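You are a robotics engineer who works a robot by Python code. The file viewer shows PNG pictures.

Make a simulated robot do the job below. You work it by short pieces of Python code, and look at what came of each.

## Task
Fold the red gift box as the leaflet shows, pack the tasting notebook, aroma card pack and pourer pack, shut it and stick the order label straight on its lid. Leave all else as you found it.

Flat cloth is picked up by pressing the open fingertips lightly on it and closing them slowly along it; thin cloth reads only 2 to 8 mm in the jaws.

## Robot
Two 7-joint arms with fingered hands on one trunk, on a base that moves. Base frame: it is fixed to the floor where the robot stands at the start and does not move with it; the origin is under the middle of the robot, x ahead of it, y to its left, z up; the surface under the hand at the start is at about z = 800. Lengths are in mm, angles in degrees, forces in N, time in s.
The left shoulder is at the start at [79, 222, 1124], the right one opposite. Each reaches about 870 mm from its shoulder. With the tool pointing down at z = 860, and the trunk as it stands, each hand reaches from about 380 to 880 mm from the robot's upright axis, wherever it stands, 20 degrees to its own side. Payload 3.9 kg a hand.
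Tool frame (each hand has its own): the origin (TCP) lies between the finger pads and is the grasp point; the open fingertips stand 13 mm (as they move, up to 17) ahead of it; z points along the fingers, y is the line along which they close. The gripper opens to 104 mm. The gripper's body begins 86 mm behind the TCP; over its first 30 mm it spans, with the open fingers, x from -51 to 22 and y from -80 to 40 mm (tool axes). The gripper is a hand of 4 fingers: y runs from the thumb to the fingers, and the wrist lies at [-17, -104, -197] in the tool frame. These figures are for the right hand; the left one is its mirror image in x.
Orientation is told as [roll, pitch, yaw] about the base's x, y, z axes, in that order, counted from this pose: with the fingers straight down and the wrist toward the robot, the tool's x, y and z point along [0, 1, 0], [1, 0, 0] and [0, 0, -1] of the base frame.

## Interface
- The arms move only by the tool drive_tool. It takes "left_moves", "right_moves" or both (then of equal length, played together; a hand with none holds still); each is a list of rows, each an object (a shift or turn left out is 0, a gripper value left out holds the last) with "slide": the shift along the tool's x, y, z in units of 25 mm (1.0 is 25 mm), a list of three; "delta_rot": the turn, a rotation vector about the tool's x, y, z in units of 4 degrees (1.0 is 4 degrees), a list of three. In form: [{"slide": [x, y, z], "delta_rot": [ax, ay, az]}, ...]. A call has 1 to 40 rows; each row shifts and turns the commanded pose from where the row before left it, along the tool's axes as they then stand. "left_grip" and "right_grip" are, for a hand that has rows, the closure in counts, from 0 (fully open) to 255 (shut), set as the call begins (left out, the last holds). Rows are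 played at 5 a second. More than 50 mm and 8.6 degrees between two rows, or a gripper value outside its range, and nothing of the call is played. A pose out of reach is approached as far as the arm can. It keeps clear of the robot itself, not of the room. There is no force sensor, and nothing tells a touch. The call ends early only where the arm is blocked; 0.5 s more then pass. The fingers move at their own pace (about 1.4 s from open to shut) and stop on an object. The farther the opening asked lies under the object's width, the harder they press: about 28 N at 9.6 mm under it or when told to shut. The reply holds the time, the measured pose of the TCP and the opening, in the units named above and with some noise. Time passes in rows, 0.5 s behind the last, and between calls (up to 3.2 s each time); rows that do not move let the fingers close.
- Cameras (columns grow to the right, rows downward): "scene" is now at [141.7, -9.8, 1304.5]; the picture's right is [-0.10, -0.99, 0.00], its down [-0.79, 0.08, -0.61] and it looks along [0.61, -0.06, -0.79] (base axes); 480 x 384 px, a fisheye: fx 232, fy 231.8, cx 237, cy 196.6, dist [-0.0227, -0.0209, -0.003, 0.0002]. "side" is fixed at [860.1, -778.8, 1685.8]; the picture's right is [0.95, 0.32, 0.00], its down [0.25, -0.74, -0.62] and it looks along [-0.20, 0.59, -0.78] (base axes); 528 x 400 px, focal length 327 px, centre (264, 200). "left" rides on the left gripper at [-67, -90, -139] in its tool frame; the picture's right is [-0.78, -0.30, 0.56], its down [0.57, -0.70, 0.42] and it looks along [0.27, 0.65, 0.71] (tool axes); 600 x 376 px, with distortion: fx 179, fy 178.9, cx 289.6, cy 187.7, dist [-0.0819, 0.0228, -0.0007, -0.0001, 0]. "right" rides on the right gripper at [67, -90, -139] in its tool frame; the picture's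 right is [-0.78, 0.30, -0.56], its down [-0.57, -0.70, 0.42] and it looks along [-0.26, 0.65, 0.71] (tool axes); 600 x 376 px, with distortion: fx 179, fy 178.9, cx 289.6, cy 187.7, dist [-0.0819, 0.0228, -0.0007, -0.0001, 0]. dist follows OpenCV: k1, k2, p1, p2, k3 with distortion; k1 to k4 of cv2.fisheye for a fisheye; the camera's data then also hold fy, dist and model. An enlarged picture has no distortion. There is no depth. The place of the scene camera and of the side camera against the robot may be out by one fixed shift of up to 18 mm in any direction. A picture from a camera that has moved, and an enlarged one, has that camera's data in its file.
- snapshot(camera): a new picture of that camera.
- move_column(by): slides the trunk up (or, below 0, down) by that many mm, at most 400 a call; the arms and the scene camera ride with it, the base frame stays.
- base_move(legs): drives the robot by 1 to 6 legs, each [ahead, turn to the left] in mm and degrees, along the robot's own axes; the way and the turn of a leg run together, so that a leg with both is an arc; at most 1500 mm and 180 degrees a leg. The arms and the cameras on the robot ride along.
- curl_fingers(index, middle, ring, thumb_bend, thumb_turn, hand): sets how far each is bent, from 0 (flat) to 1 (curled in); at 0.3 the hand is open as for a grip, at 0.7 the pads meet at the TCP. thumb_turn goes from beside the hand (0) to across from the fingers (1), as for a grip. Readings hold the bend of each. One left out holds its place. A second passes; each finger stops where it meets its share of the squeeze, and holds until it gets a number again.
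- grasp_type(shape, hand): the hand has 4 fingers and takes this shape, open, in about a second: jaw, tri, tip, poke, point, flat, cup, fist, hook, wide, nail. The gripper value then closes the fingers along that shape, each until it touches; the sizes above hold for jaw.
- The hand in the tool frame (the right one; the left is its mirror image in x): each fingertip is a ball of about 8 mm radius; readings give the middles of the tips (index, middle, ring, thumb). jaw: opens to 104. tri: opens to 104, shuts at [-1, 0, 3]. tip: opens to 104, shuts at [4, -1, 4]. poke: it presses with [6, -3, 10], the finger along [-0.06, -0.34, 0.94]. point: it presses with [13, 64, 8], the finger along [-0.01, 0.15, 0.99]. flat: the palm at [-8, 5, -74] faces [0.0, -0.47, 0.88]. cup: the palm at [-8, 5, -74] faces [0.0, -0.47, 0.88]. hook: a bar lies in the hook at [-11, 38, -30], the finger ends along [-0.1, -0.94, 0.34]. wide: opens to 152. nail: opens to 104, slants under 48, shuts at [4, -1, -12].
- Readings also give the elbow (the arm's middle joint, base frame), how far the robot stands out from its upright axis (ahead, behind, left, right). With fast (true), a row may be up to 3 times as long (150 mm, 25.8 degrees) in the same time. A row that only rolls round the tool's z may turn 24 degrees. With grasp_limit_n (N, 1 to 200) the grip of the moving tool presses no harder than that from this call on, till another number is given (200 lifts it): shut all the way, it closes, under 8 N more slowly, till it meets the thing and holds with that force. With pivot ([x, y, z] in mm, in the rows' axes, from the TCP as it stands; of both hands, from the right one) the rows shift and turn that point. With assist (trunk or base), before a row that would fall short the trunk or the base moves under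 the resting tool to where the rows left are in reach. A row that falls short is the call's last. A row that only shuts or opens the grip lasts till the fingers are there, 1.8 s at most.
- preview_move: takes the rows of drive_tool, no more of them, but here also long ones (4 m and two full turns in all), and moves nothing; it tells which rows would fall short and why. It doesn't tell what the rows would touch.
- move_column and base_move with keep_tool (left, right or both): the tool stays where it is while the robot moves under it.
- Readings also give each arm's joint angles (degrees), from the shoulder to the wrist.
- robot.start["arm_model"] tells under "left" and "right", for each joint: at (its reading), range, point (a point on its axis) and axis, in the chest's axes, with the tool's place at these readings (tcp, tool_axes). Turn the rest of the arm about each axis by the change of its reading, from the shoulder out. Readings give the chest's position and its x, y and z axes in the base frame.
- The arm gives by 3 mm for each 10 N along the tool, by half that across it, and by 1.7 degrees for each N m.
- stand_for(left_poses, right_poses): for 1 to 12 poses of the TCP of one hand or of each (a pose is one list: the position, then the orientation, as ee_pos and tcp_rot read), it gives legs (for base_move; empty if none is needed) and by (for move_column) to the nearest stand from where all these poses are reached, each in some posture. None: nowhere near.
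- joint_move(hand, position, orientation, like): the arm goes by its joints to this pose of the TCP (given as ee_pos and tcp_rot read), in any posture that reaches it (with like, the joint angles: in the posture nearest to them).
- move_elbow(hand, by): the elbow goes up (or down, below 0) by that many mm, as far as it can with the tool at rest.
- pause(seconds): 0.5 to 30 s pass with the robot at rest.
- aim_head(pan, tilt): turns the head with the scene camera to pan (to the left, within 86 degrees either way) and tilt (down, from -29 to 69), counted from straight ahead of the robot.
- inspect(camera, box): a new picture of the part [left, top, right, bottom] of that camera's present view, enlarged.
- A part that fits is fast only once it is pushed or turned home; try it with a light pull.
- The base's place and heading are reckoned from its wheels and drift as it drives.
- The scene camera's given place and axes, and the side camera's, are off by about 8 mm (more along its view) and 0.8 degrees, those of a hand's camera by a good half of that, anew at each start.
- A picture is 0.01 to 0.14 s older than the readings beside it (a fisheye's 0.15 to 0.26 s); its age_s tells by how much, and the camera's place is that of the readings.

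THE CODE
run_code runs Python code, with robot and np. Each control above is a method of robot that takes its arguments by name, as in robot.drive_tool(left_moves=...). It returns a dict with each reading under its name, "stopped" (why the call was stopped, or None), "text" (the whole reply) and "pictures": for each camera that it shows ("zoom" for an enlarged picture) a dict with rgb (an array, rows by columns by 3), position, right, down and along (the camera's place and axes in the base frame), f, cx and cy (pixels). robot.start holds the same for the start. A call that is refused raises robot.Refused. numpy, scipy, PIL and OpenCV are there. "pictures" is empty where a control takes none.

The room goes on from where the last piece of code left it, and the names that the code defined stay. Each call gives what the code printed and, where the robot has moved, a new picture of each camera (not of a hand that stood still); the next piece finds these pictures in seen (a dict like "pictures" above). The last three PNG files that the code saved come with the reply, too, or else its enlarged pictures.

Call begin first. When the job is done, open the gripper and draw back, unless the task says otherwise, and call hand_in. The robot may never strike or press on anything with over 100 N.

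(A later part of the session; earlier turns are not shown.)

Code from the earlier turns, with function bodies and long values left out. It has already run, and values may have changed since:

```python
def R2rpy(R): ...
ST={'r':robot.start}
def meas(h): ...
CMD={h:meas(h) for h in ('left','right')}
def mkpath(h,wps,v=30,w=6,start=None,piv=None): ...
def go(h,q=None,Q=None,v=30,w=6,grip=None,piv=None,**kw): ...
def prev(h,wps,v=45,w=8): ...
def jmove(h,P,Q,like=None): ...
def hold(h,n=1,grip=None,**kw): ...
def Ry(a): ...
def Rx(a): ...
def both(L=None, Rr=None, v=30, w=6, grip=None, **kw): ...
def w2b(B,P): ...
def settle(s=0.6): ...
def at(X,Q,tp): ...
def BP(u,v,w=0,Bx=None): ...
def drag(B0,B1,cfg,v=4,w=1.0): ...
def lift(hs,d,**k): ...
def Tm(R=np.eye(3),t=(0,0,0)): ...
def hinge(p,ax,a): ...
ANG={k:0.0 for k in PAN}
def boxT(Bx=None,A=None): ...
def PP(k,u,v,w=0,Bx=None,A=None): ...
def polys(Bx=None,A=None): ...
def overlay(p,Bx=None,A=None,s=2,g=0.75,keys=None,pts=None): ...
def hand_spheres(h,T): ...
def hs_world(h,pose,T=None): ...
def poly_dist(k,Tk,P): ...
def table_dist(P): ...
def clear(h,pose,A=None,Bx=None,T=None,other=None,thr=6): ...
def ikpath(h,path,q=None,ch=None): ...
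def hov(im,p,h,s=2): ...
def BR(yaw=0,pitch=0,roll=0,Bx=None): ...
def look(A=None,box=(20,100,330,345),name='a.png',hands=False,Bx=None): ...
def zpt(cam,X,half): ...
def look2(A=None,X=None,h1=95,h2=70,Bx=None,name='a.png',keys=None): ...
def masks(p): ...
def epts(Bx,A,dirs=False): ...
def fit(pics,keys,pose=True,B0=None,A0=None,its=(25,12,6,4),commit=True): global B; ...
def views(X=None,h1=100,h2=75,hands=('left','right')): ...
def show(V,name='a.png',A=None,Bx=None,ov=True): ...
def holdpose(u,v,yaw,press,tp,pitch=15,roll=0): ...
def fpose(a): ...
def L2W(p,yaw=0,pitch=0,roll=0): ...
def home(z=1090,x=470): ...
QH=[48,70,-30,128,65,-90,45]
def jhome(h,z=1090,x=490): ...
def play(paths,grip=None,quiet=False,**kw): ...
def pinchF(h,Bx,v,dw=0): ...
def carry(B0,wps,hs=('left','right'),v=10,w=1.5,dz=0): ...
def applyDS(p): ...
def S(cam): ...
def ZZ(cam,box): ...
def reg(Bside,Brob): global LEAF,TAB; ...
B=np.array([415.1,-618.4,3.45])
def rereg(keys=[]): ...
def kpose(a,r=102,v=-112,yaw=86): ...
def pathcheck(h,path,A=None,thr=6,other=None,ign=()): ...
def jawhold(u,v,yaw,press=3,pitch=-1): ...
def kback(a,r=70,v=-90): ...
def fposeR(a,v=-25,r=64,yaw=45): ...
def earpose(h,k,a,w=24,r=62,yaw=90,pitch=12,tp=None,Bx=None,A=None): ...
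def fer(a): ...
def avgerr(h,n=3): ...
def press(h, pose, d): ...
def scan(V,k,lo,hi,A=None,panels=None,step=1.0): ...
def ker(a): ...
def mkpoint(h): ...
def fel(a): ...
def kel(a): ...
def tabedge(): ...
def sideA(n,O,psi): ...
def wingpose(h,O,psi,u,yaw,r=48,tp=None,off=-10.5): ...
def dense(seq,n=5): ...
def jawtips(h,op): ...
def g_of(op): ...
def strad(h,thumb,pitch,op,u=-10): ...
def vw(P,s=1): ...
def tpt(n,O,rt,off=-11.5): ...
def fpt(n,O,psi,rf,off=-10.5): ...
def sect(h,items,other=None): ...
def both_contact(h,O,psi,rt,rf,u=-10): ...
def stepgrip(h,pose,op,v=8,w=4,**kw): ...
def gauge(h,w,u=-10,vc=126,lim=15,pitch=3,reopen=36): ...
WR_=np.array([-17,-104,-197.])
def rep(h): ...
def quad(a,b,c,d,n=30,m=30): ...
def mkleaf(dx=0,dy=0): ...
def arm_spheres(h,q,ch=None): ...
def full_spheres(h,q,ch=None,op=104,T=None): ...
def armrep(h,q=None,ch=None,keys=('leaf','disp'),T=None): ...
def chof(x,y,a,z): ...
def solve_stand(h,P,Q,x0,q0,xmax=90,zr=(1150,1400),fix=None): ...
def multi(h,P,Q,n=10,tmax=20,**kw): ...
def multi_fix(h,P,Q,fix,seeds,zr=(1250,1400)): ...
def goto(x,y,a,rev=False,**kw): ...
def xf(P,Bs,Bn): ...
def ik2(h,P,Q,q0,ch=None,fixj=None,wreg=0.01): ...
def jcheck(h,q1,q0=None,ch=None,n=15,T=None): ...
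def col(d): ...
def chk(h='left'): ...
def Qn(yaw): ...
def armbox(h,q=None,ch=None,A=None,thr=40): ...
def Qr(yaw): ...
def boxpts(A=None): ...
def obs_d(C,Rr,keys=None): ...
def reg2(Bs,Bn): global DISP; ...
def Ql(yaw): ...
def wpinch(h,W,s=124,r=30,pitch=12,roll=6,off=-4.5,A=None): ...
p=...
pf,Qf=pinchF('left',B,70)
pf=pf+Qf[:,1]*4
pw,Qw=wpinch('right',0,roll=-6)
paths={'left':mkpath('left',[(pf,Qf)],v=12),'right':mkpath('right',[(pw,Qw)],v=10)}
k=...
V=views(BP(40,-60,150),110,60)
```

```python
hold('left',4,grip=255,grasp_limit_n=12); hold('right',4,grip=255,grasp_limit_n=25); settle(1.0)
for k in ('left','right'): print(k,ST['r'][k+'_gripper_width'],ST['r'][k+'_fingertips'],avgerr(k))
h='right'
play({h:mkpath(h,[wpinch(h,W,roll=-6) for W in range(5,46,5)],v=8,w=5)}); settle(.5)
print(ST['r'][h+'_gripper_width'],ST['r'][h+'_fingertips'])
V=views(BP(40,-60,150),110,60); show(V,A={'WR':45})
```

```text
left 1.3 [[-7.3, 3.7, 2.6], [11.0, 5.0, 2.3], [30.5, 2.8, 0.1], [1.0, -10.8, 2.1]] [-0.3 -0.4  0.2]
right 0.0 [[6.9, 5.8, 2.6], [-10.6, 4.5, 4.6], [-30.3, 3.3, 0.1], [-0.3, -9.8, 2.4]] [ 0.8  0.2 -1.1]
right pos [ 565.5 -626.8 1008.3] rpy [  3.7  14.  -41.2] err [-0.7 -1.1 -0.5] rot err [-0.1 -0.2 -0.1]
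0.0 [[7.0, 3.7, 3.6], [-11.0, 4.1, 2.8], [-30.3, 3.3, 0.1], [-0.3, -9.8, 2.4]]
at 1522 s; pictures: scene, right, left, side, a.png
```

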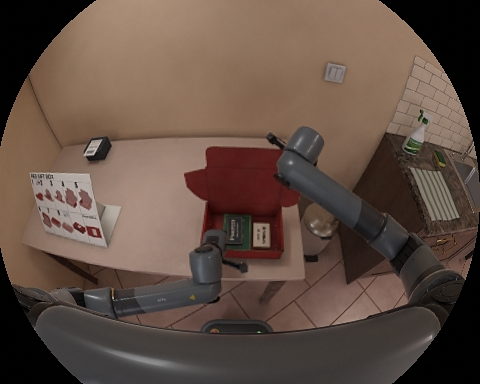

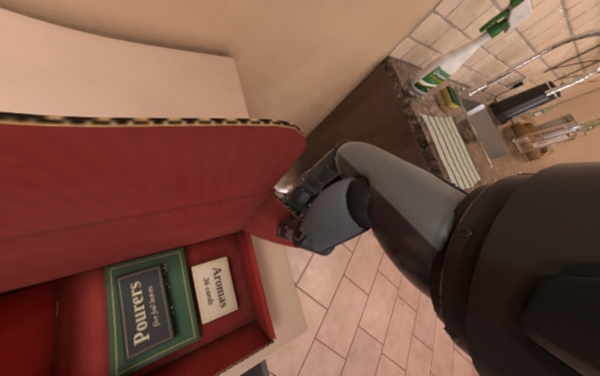

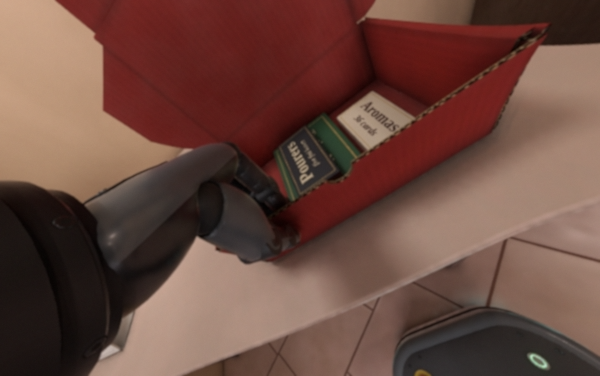

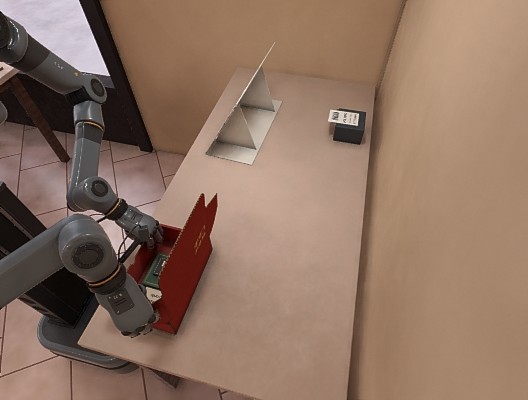

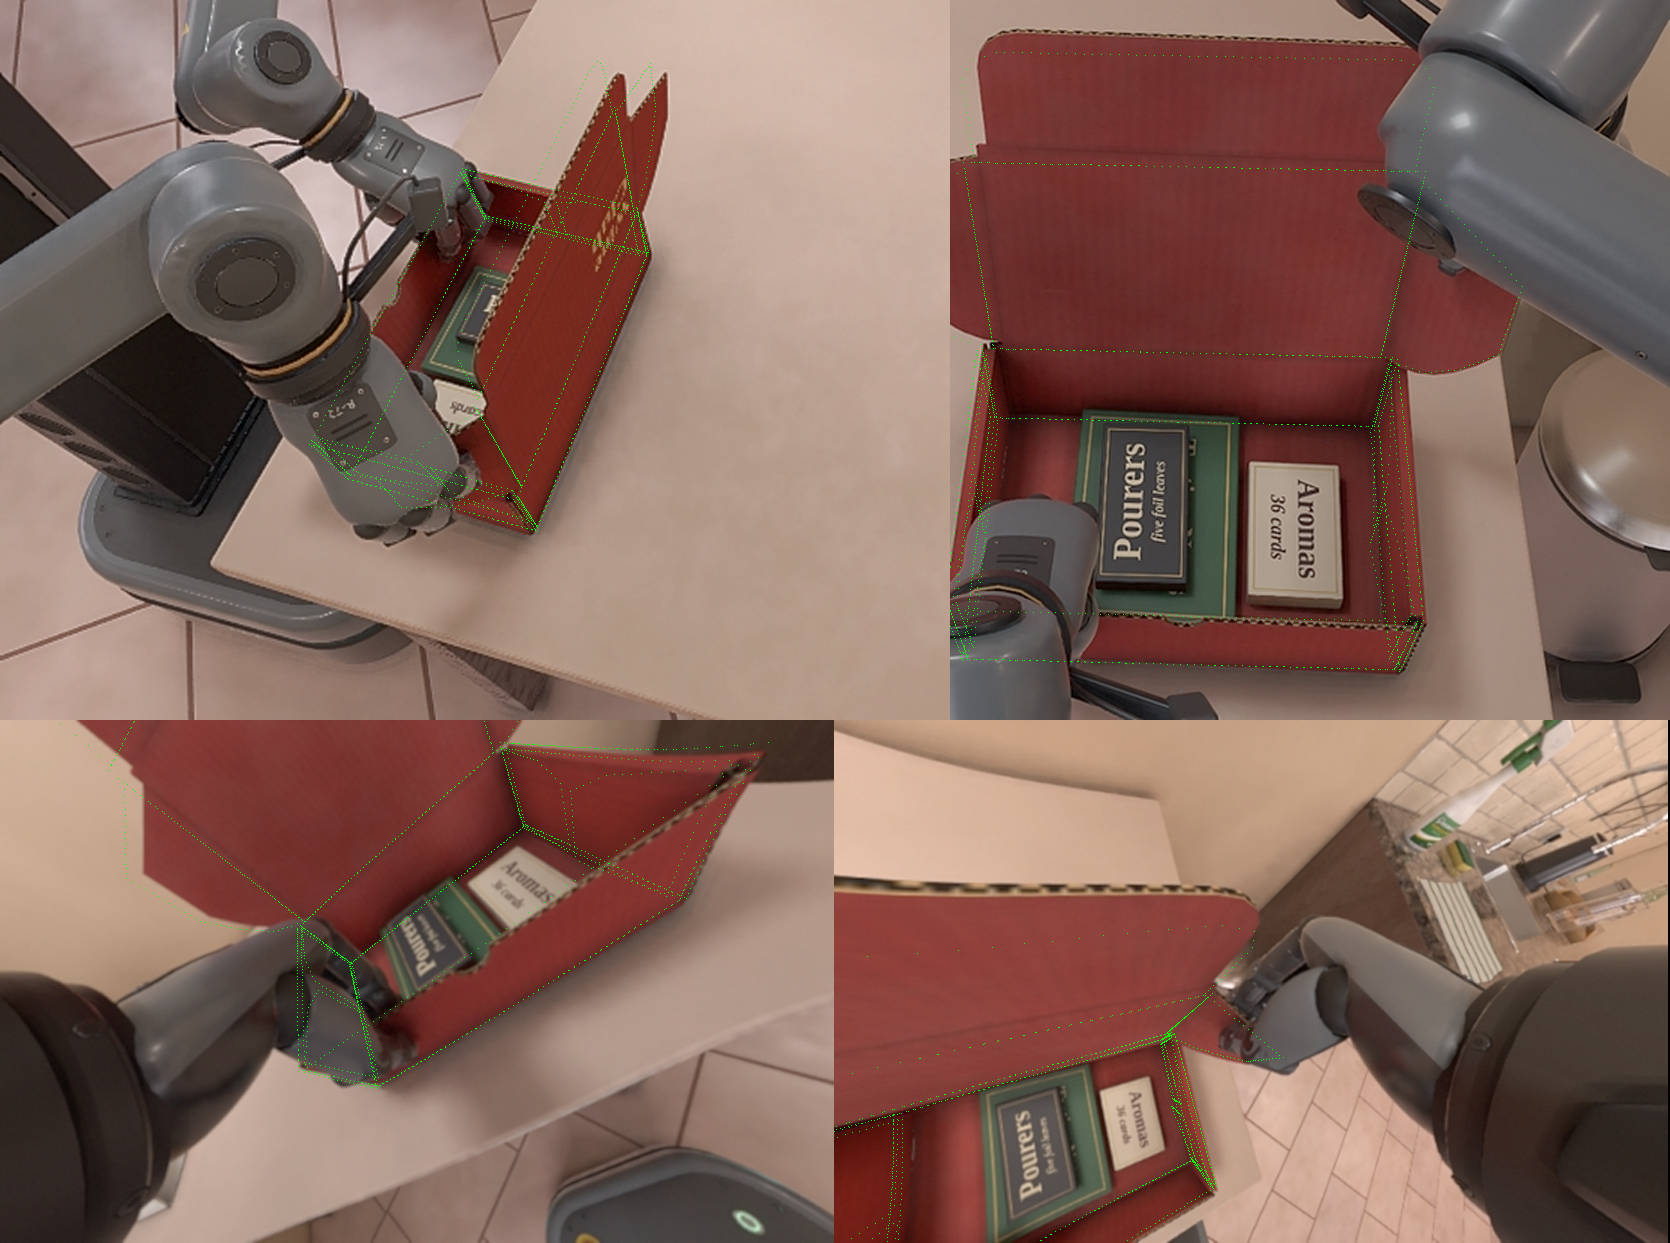

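```python
play({h:mkpath(h,[wpinch(h,W,roll=-6) for W in range(50,101,5)],v=8,w=5)}); settle(.5)
print(ST['r'][h+'_gripper_width'],ST['r'][h+'_fingertips'],avgerr('left'),avgerr('right'))
V=views(BP(40,-60,150),110,60); show(V,A={'WR':100})
```

```text
right pos [ 550.2 -601.5 1008.8] rpy [  2.7  11.3 -96.4] err [-1.2 -0.  -0.7] rot err [-0.1  0.2 -0.1]
0.0 [[7.0, 3.7, 3.6], [-11.0, 4.1, 2.8], [-30.3, 3.3, 0.1], [-0.3, -9.8, 2.4]] [-0.2 -0.4  0.3] [-1.1 -0.1 -0.7]
at 1528 s; pictures: scene, right, side, a.png
```

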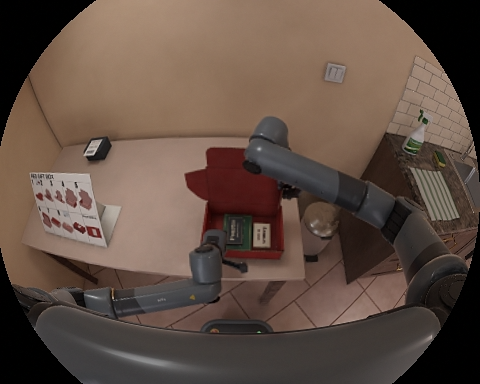

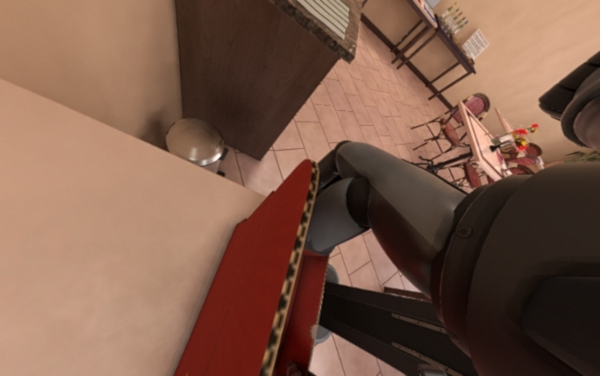

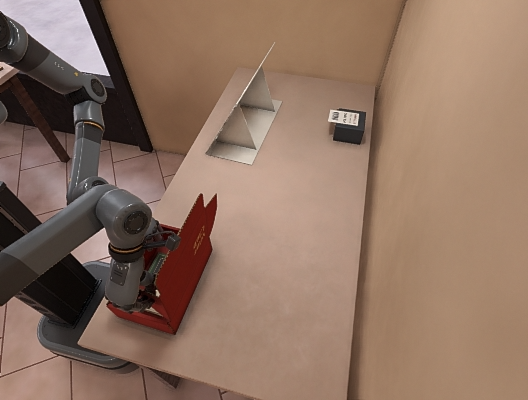

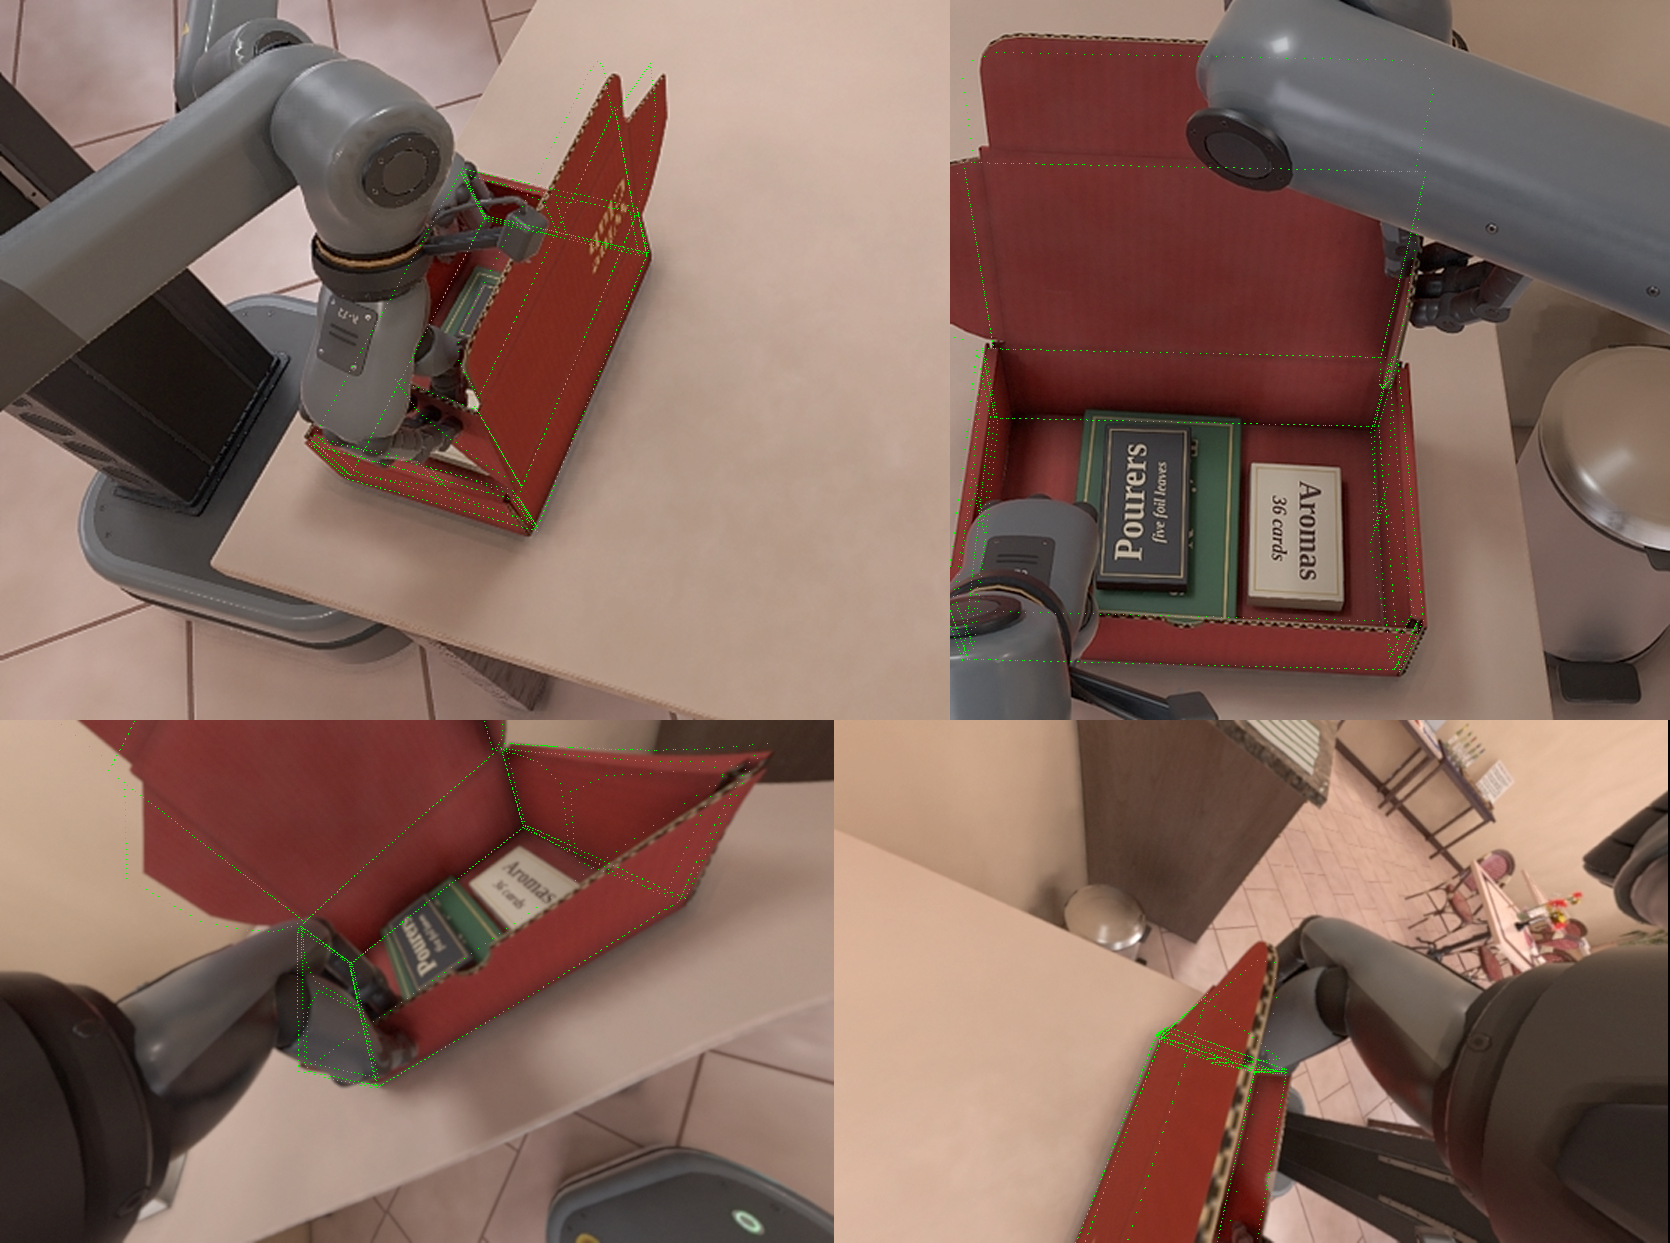

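```python
play({h:mkpath(h,[wpinch(h,W,roll=-6) for W in range(95,64,-5)],v=8,w=5)})
hold(h,3,grip=g_of(30)); hold('left',3,grip=g_of(30))
go(h,CMD[h][0]+[0,0,70],None,v=12,quiet=True); lift(['left'],90,v=15)
pw,Qw=CMD[h]
both((BP(-60,190,330),BR(-10,5)),(BP(-90,-170,300),BR(-20,0)),v=25,quiet=True); settle(.5)
ANG['WR']=64
V=views(BP(30,0,130),120,70); fit(V[:2],['K','lid','WR','WL','T']); show(V)
```

```text
right pos [ 556.3 -619.4 1009.7] rpy [  3.4  13.5 -61.3] err [-1.8 -0.7  0.5] rot err [ 0.3 -0.2 -0.1]
B [480.8, -490.3, 2.4] {'K': (87.4, 0.2), 'lid': (-0.3, 0.4), 'WR': (72.0, 0.8), 'WL': (-0.1, 0.4), 'T': (0.8, 0.6)} n [272, 205] med 0.55
at 1540 s; pictures: scene, right, left, side, a.png
```

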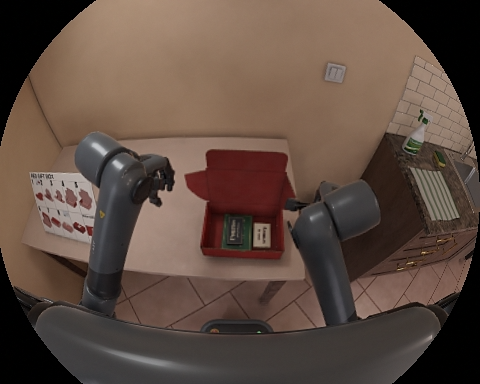

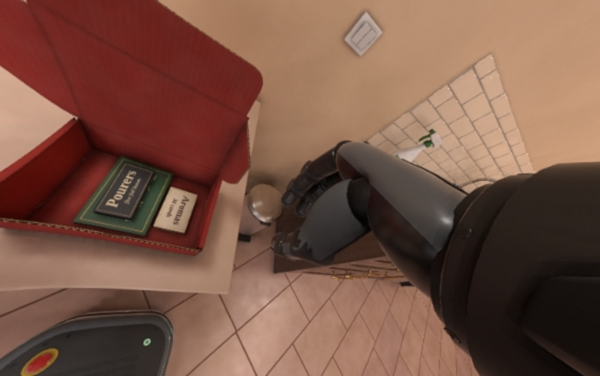

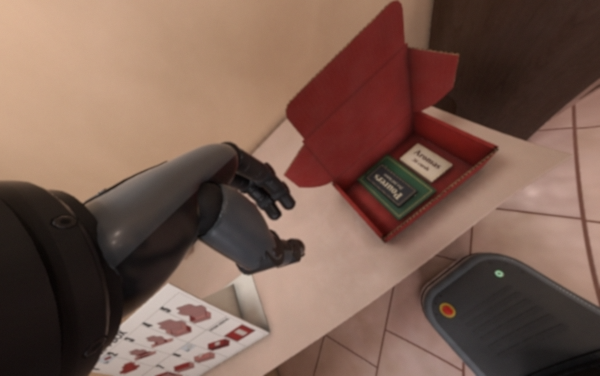

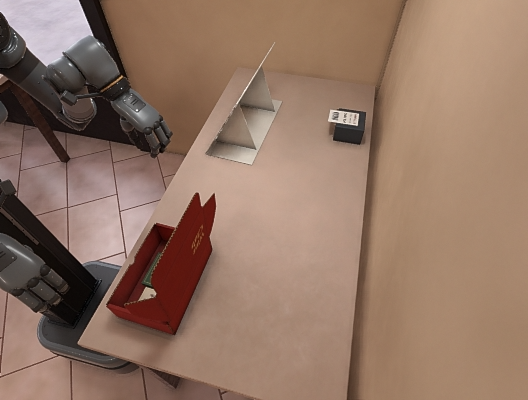

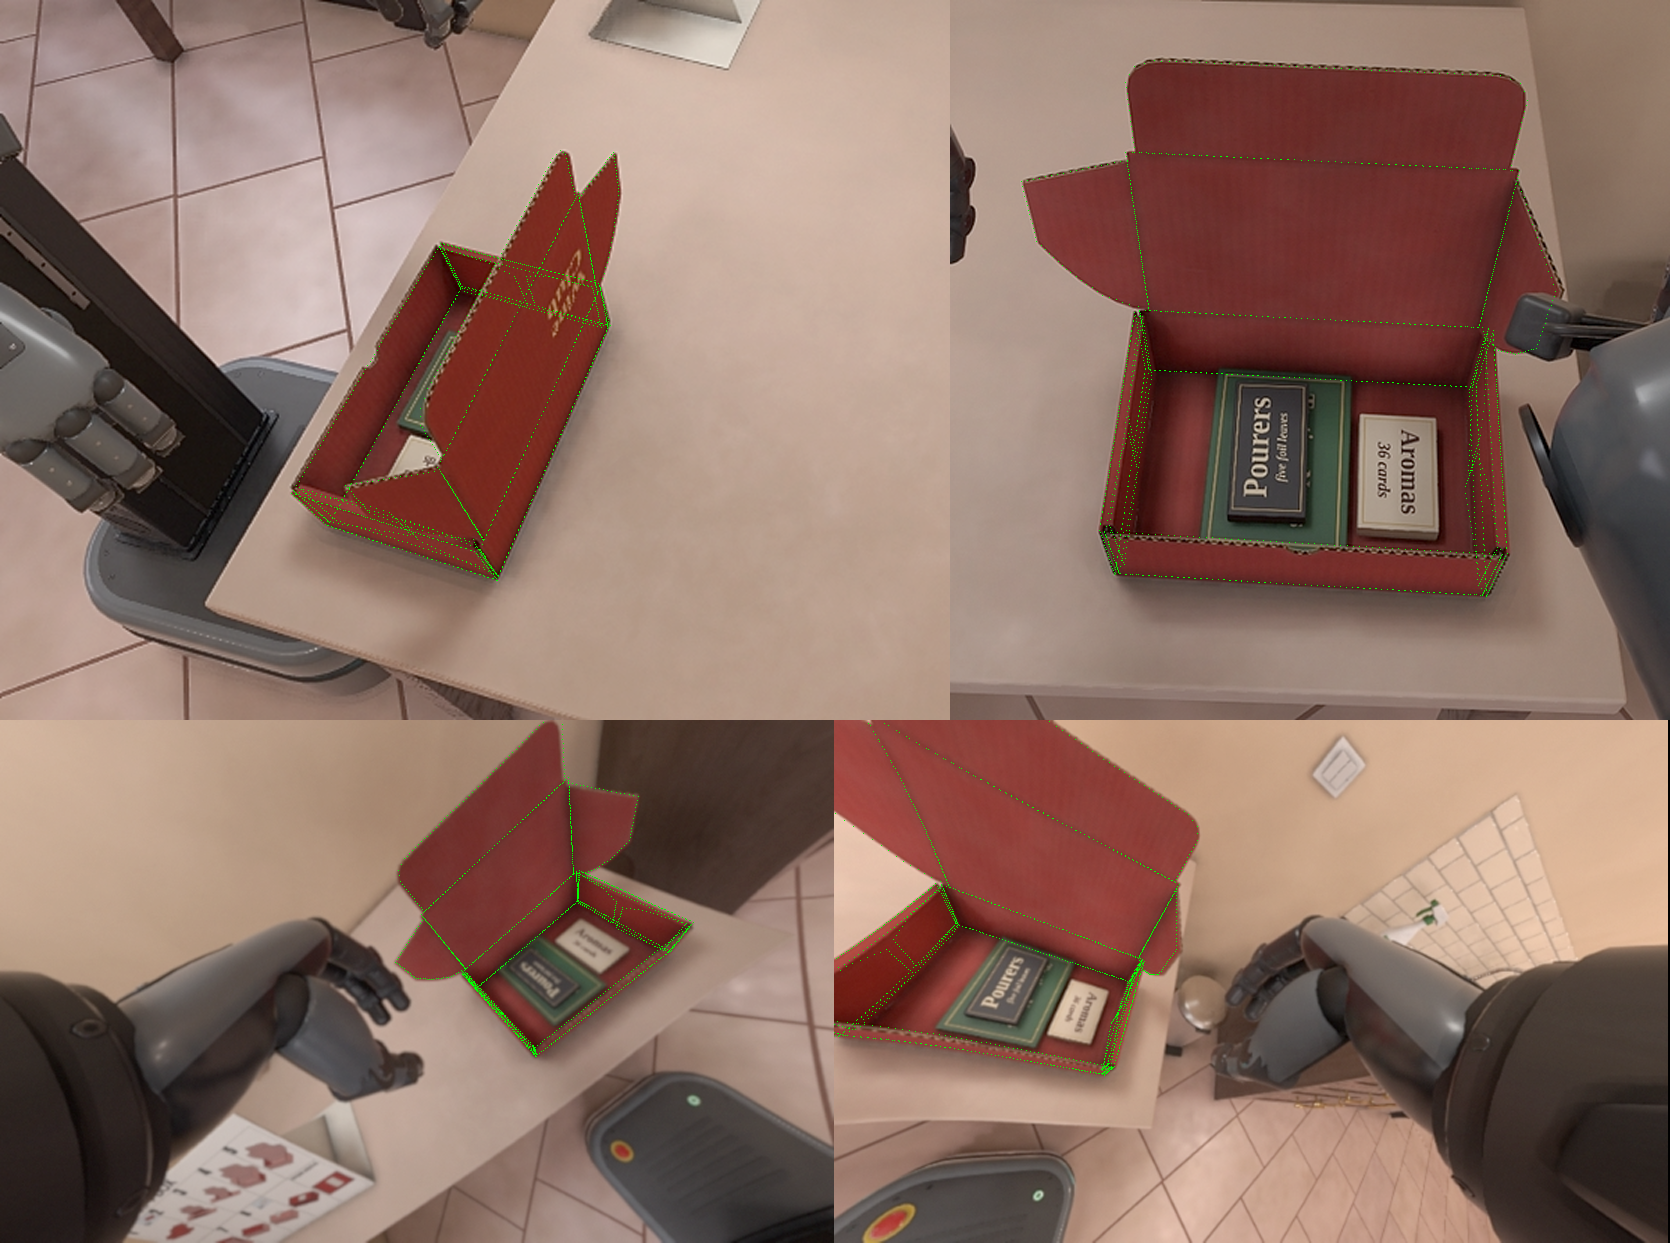

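```python
pf,Qf=pinchF('right',B,-70); pf=pf+Qf[:,1]*4
pw,Qw=wpinch('left',0,roll=-6)
paths={'right':mkpath('right',[(pf+[0,0,110],Qf)],v=25),'left':mkpath('left',[(pw+[0,0,90],Qw)],v=25)}
for k in paths: pathcheck(k,paths[k],thr=15)
play(paths)
paths={'right':mkpath('right',[(pf,Qf)],v=12),'left':mkpath('left',[(pw,Qw)],v=10)}
for k in paths: pathcheck(k,paths[k],thr=5)
play(paths); settle(.5)
hold('right',4,grip=255,grasp_limit_n=12); hold('left',4,grip=255,grasp_limit_n=25); settle(1.0)
for k in ('left','right'): print(k,ST['r'][k+'_gripper_width'],ST['r'][k+'_fingertips'],avgerr(k))
h='left'
play({h:mkpath(h,[wpinch(h,W,roll=-6) for W in range(5,51,5)],v=8,w=5)}); settle(.5)
V=views(BP(40,60,150),110,60); show(V,A={'WL':50})
```

```text
right n 7 {}
left n 7 {}
right pos [ 403.8 -564.3  959. ] rpy [ 0.1 -0.8  2.1] err [ 0.8 -0.7 -2.6] rot err [ 0.1  0.3 -0.3]
left pos [ 572.9 -336.9 1099. ] rpy [-6.2 14.7  2.2] err [ 0.3 -0.9  1.4] rot err [-0.2 -0.2 -0.1]
right n 10 {}
left n 9 {}
right pos [ 403.4 -563.5  853.5] rpy [ 0.1 -0.8  2.1] err [0.4 0.1 1.9] rot err [ 0.1  0.3 -0.3]
left pos [ 570.7 -335.3 1008.8] rpy [-6.2 14.7  2.2] err [-1.9  0.7  1.2] rot err [-0.2 -0.2 -0.1]
left 1.8 [[-6.0, 4.9, 3.2], [11.3, 4.7, 3.2], [30.4, 2.4, 0.1], [-0.2, -9.2, 1.8]] [-1.5  0.4 -0. ]
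right 0.9 [[7.2, 2.1, 3.5], [-10.6, 2.5, 3.2], [-30.2, 1.6, 0.5], [-0.3, -13.0, 1.3]] [0.4 0.4 1.8]
left pos [ 548.4 -343.5 1009.4] rpy [-3.6 13.6 52.9] err [0.6 0.5 0.6] rot err [ 0.3 -0.  -0. ]
at 1558 s; pictures: scene, right, left, side, a.png
```

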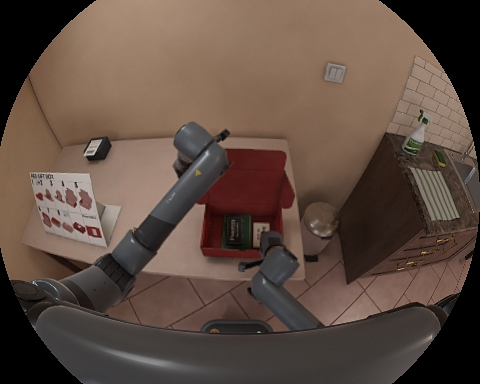

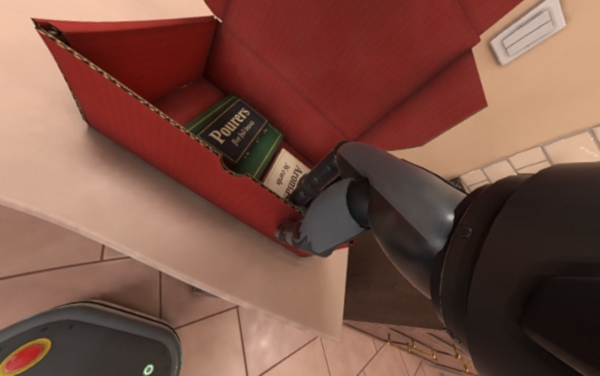

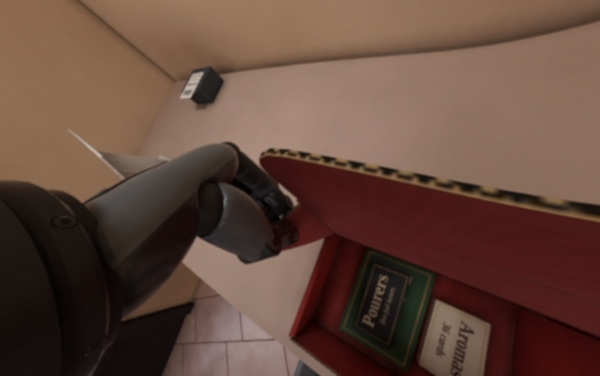

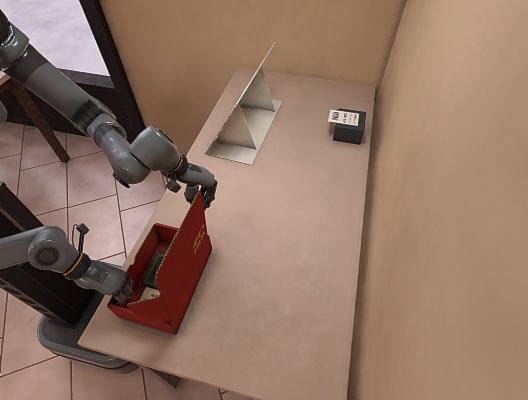

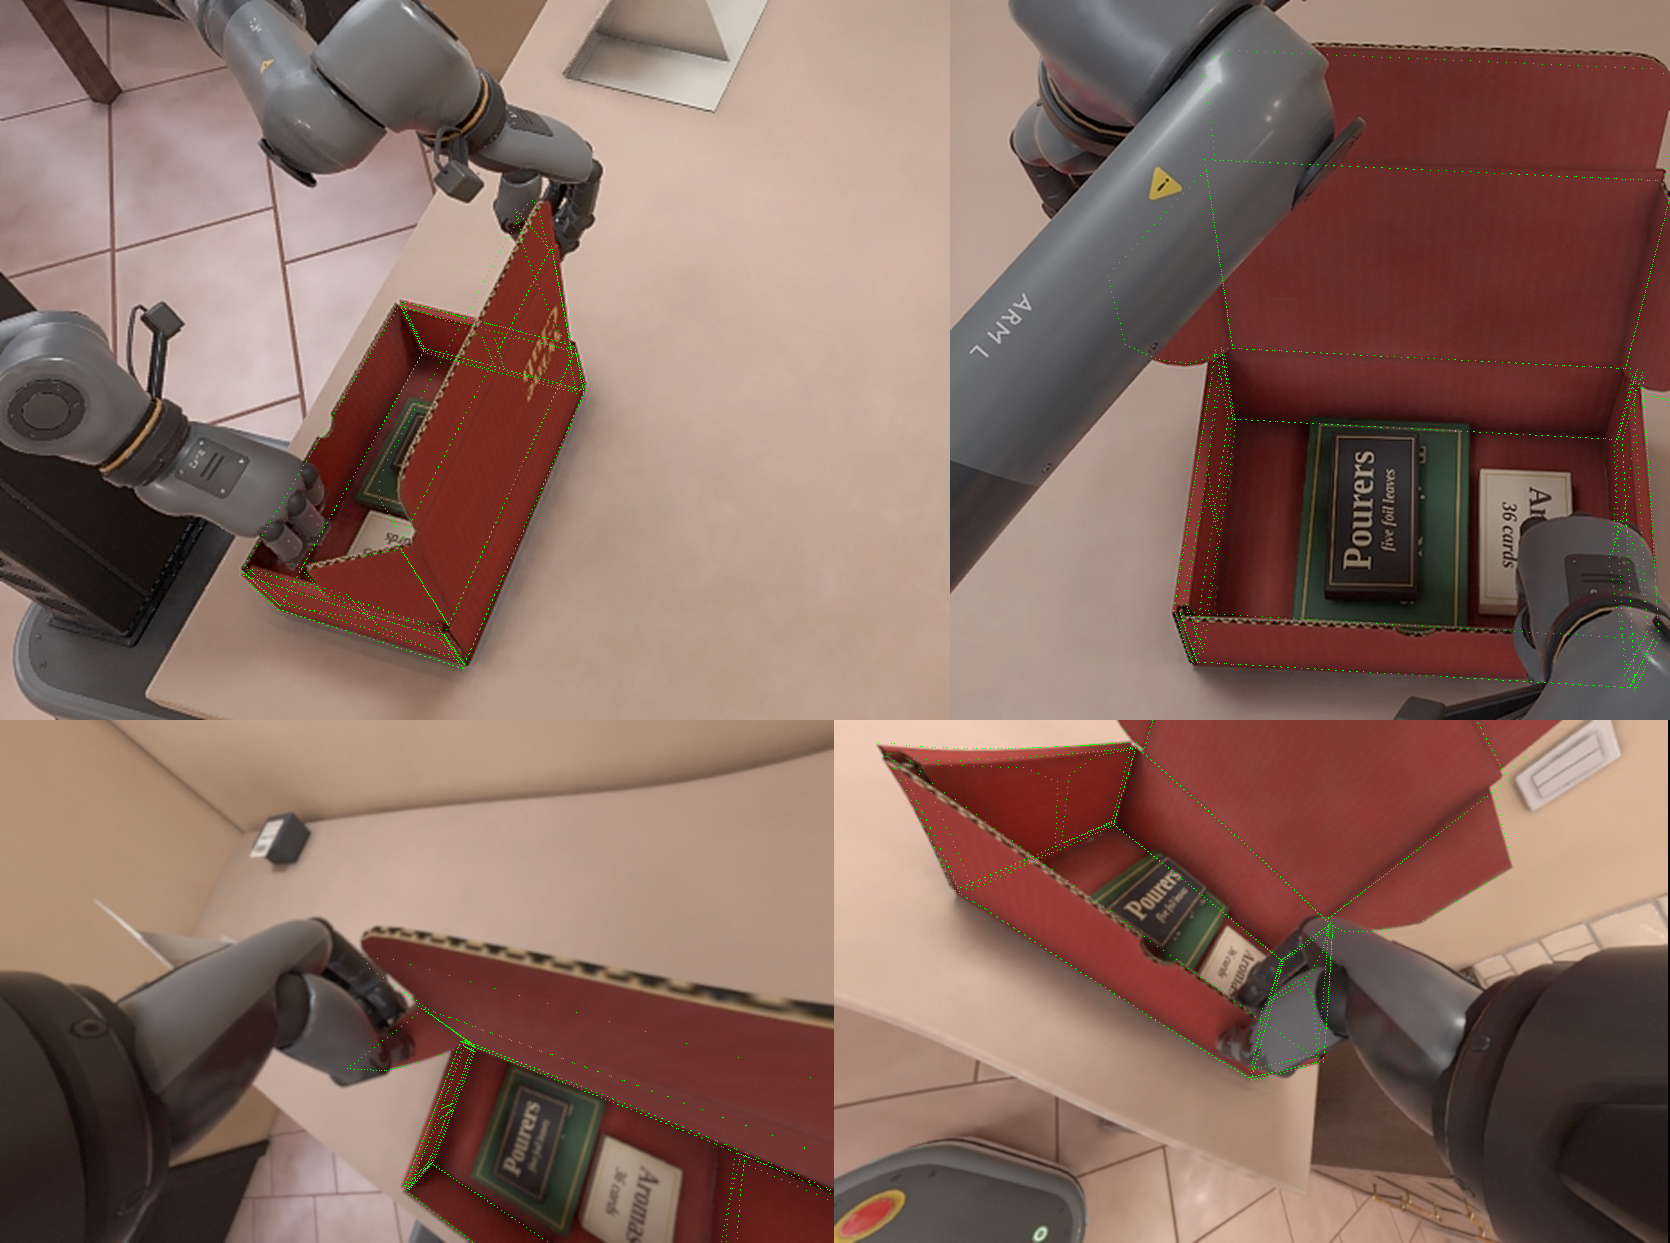

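```python
print(B, ANG)
for h in ('left','right'):
    print(h, meas(h), CMD[h] if h in CMD else None)
```

```text
[ 480.8 -490.3    2.4] {'base': 0.0, 'F': np.float64(88.93070403882527), 'K': np.float64(87.40802443238056), 'lid': np.float64(-0.28820047327455306), 'T': np.float64(0.7840861689634893), 'FEL': np.float64(92.0), 'KEL': np.float64(91.0), 'OL': 90, 'SL': 90.0, 'IL': 90.0, 'WL': np.float64(-0.06789332286373746), 'FER': 97, 'KER': np.float64(95.0), 'OR': 90, 'SR': 90.0, 'IR': 90.0, 'WR': np.float64(71.9636180579358)}
left (array([ 548.4, -343.6, 1009.4]), array([[-0.8,  0.6, -0.1],
       [ 0.6,  0.8, -0.2],
       [-0.1, -0.2, -1. ]])) (array([ 547.8, -344. , 1008.8]), array([[-0.8,  0.6, -0.1],
       [ 0.6,  0.8, -0.2],
       [-0.1, -0.2, -1. ]]))
right (array([ 403.2, -563.5,  853.6]), array([[-0.,  1.,  0.],
       [ 1.,  0.,  0.],
       [ 0.,  0., -1.]])) (array([ 403. , -563.6,  851.6]), array([[-0.,  1.,  0.],
       [ 1.,  0.,  0.],
       [-0.,  0., -1.]]))
at 1558 s; pictures: none, as the robot has not moved
```

```python
play({'left':mkpath('left',[wpinch('left',W,roll=-6) for W in range(55,97,5)]+[wpinch('left',97,roll=-6)],v=8,w=5)})
V=views(BP(60,0,120),130,110); show(V,A={'WL':97})
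```

```text
left pos [ 539.1 -365.4 1011.2] rpy [-3.3 11.3 99.8] err [1.2 1.1 1.8] rot err [ 0.4 -0.2 -0.1]
at 1560 s; pictures: scene, left, side, a.png
```

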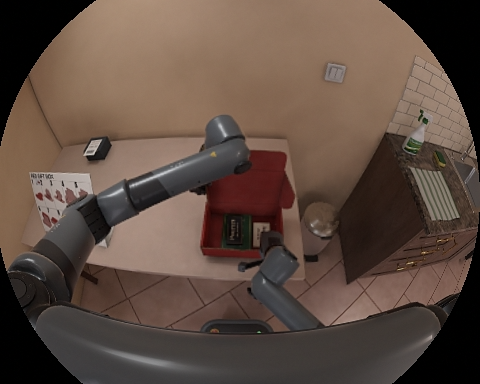

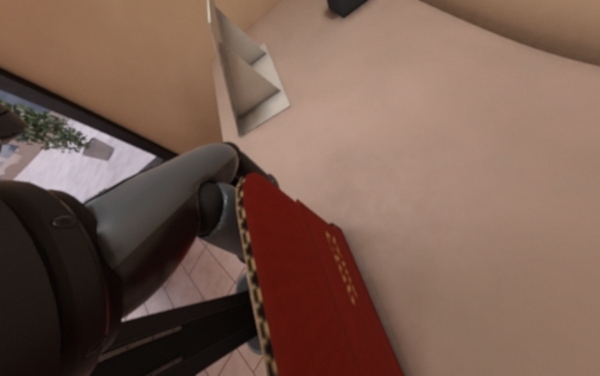

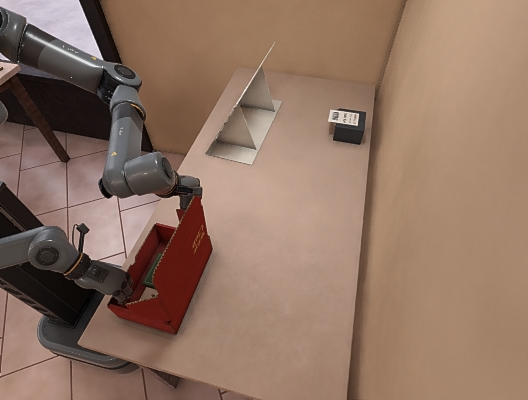

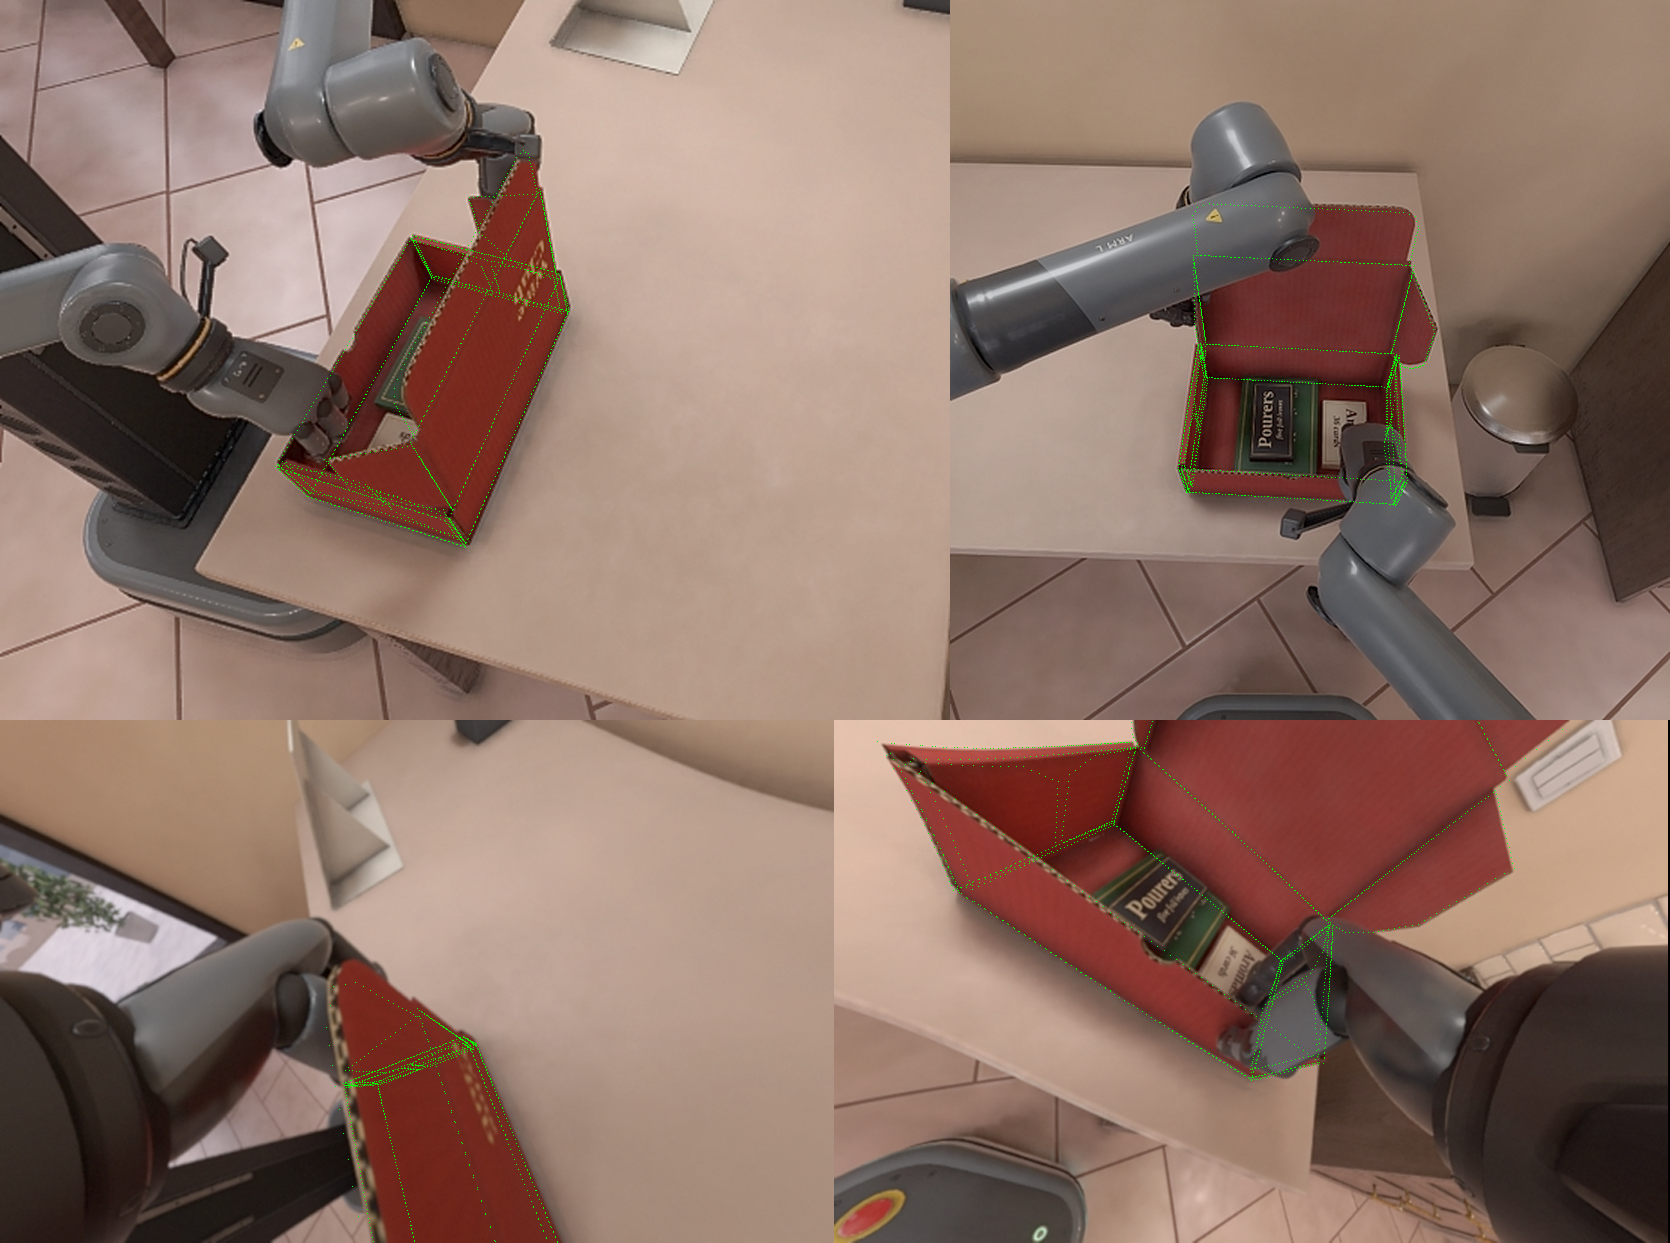

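```python
play({'left':mkpath('left',[wpinch('left',W,roll=-6) for W in (92,87,82,77,72,69)],v=8,w=5)})
play({'left':[CMD['left']]*3,'right':[CMD['right']]*3},grip={'left':g_of(30),'right':g_of(30)})
ANG['WL']=70
for d in (0,20,40,70,100):
    print(d, clear('left',(CMD['left'][0]+[0,0,d],CMD['left'][1]),T=jawtips('left',30)))
play({'left':mkpath('left',[(CMD['left'][0]+[0,0,70],None)],v=12),'right':mkpath('right',[(CMD['right'][0]+[0,0,90],None)],v=15)})
V=views(BP(60,0,120),130,110); fit(V[:2],['K','lid','WR','WL','T']); show(V)
```

```text
left pos [ 542.7 -350.4 1010. ] rpy [-3.3 12.9 71.6] err [1.1 1.6 0.8] rot err [ 0.1 -0.1 -0.4]
left pos [ 542.2 -350.2 1010.4] rpy [-3.3 13.2 72. ] err [0.6 1.8 1.2] rot err [-0.2  0.   0.1]
right pos [ 403.3 -563.6  853.2] rpy [ 0.2 -0.8  2. ] err [ 0.3 -0.   1.6] rot err [ 0.2  0.3 -0.4]
0 []
20 []
40 []
70 []
100 []
left pos [ 543.1 -351.3 1080.2] rpy [-3.3 13.2 71.8] err [1.5 0.7 1. ] rot err [-0.2  0.  -0.1]
right pos [ 402.5 -562.5  941. ] rpy [ 0.2 -0.8  2. ] err [-0.5  1.1 -0.6] rot err [ 0.2  0.3 -0.4]
B [481.0, -487.9, 3.6] {'K': (87.7, 0.2), 'lid': (-0.7, 0.4), 'WR': (70.6, 0.4), 'WL': (64.8, 0.3), 'T': (-0.7, 0.4)} n [283, 163] med 0.53
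at 1565 s; pictures: scene, right, left, side, a.png
```

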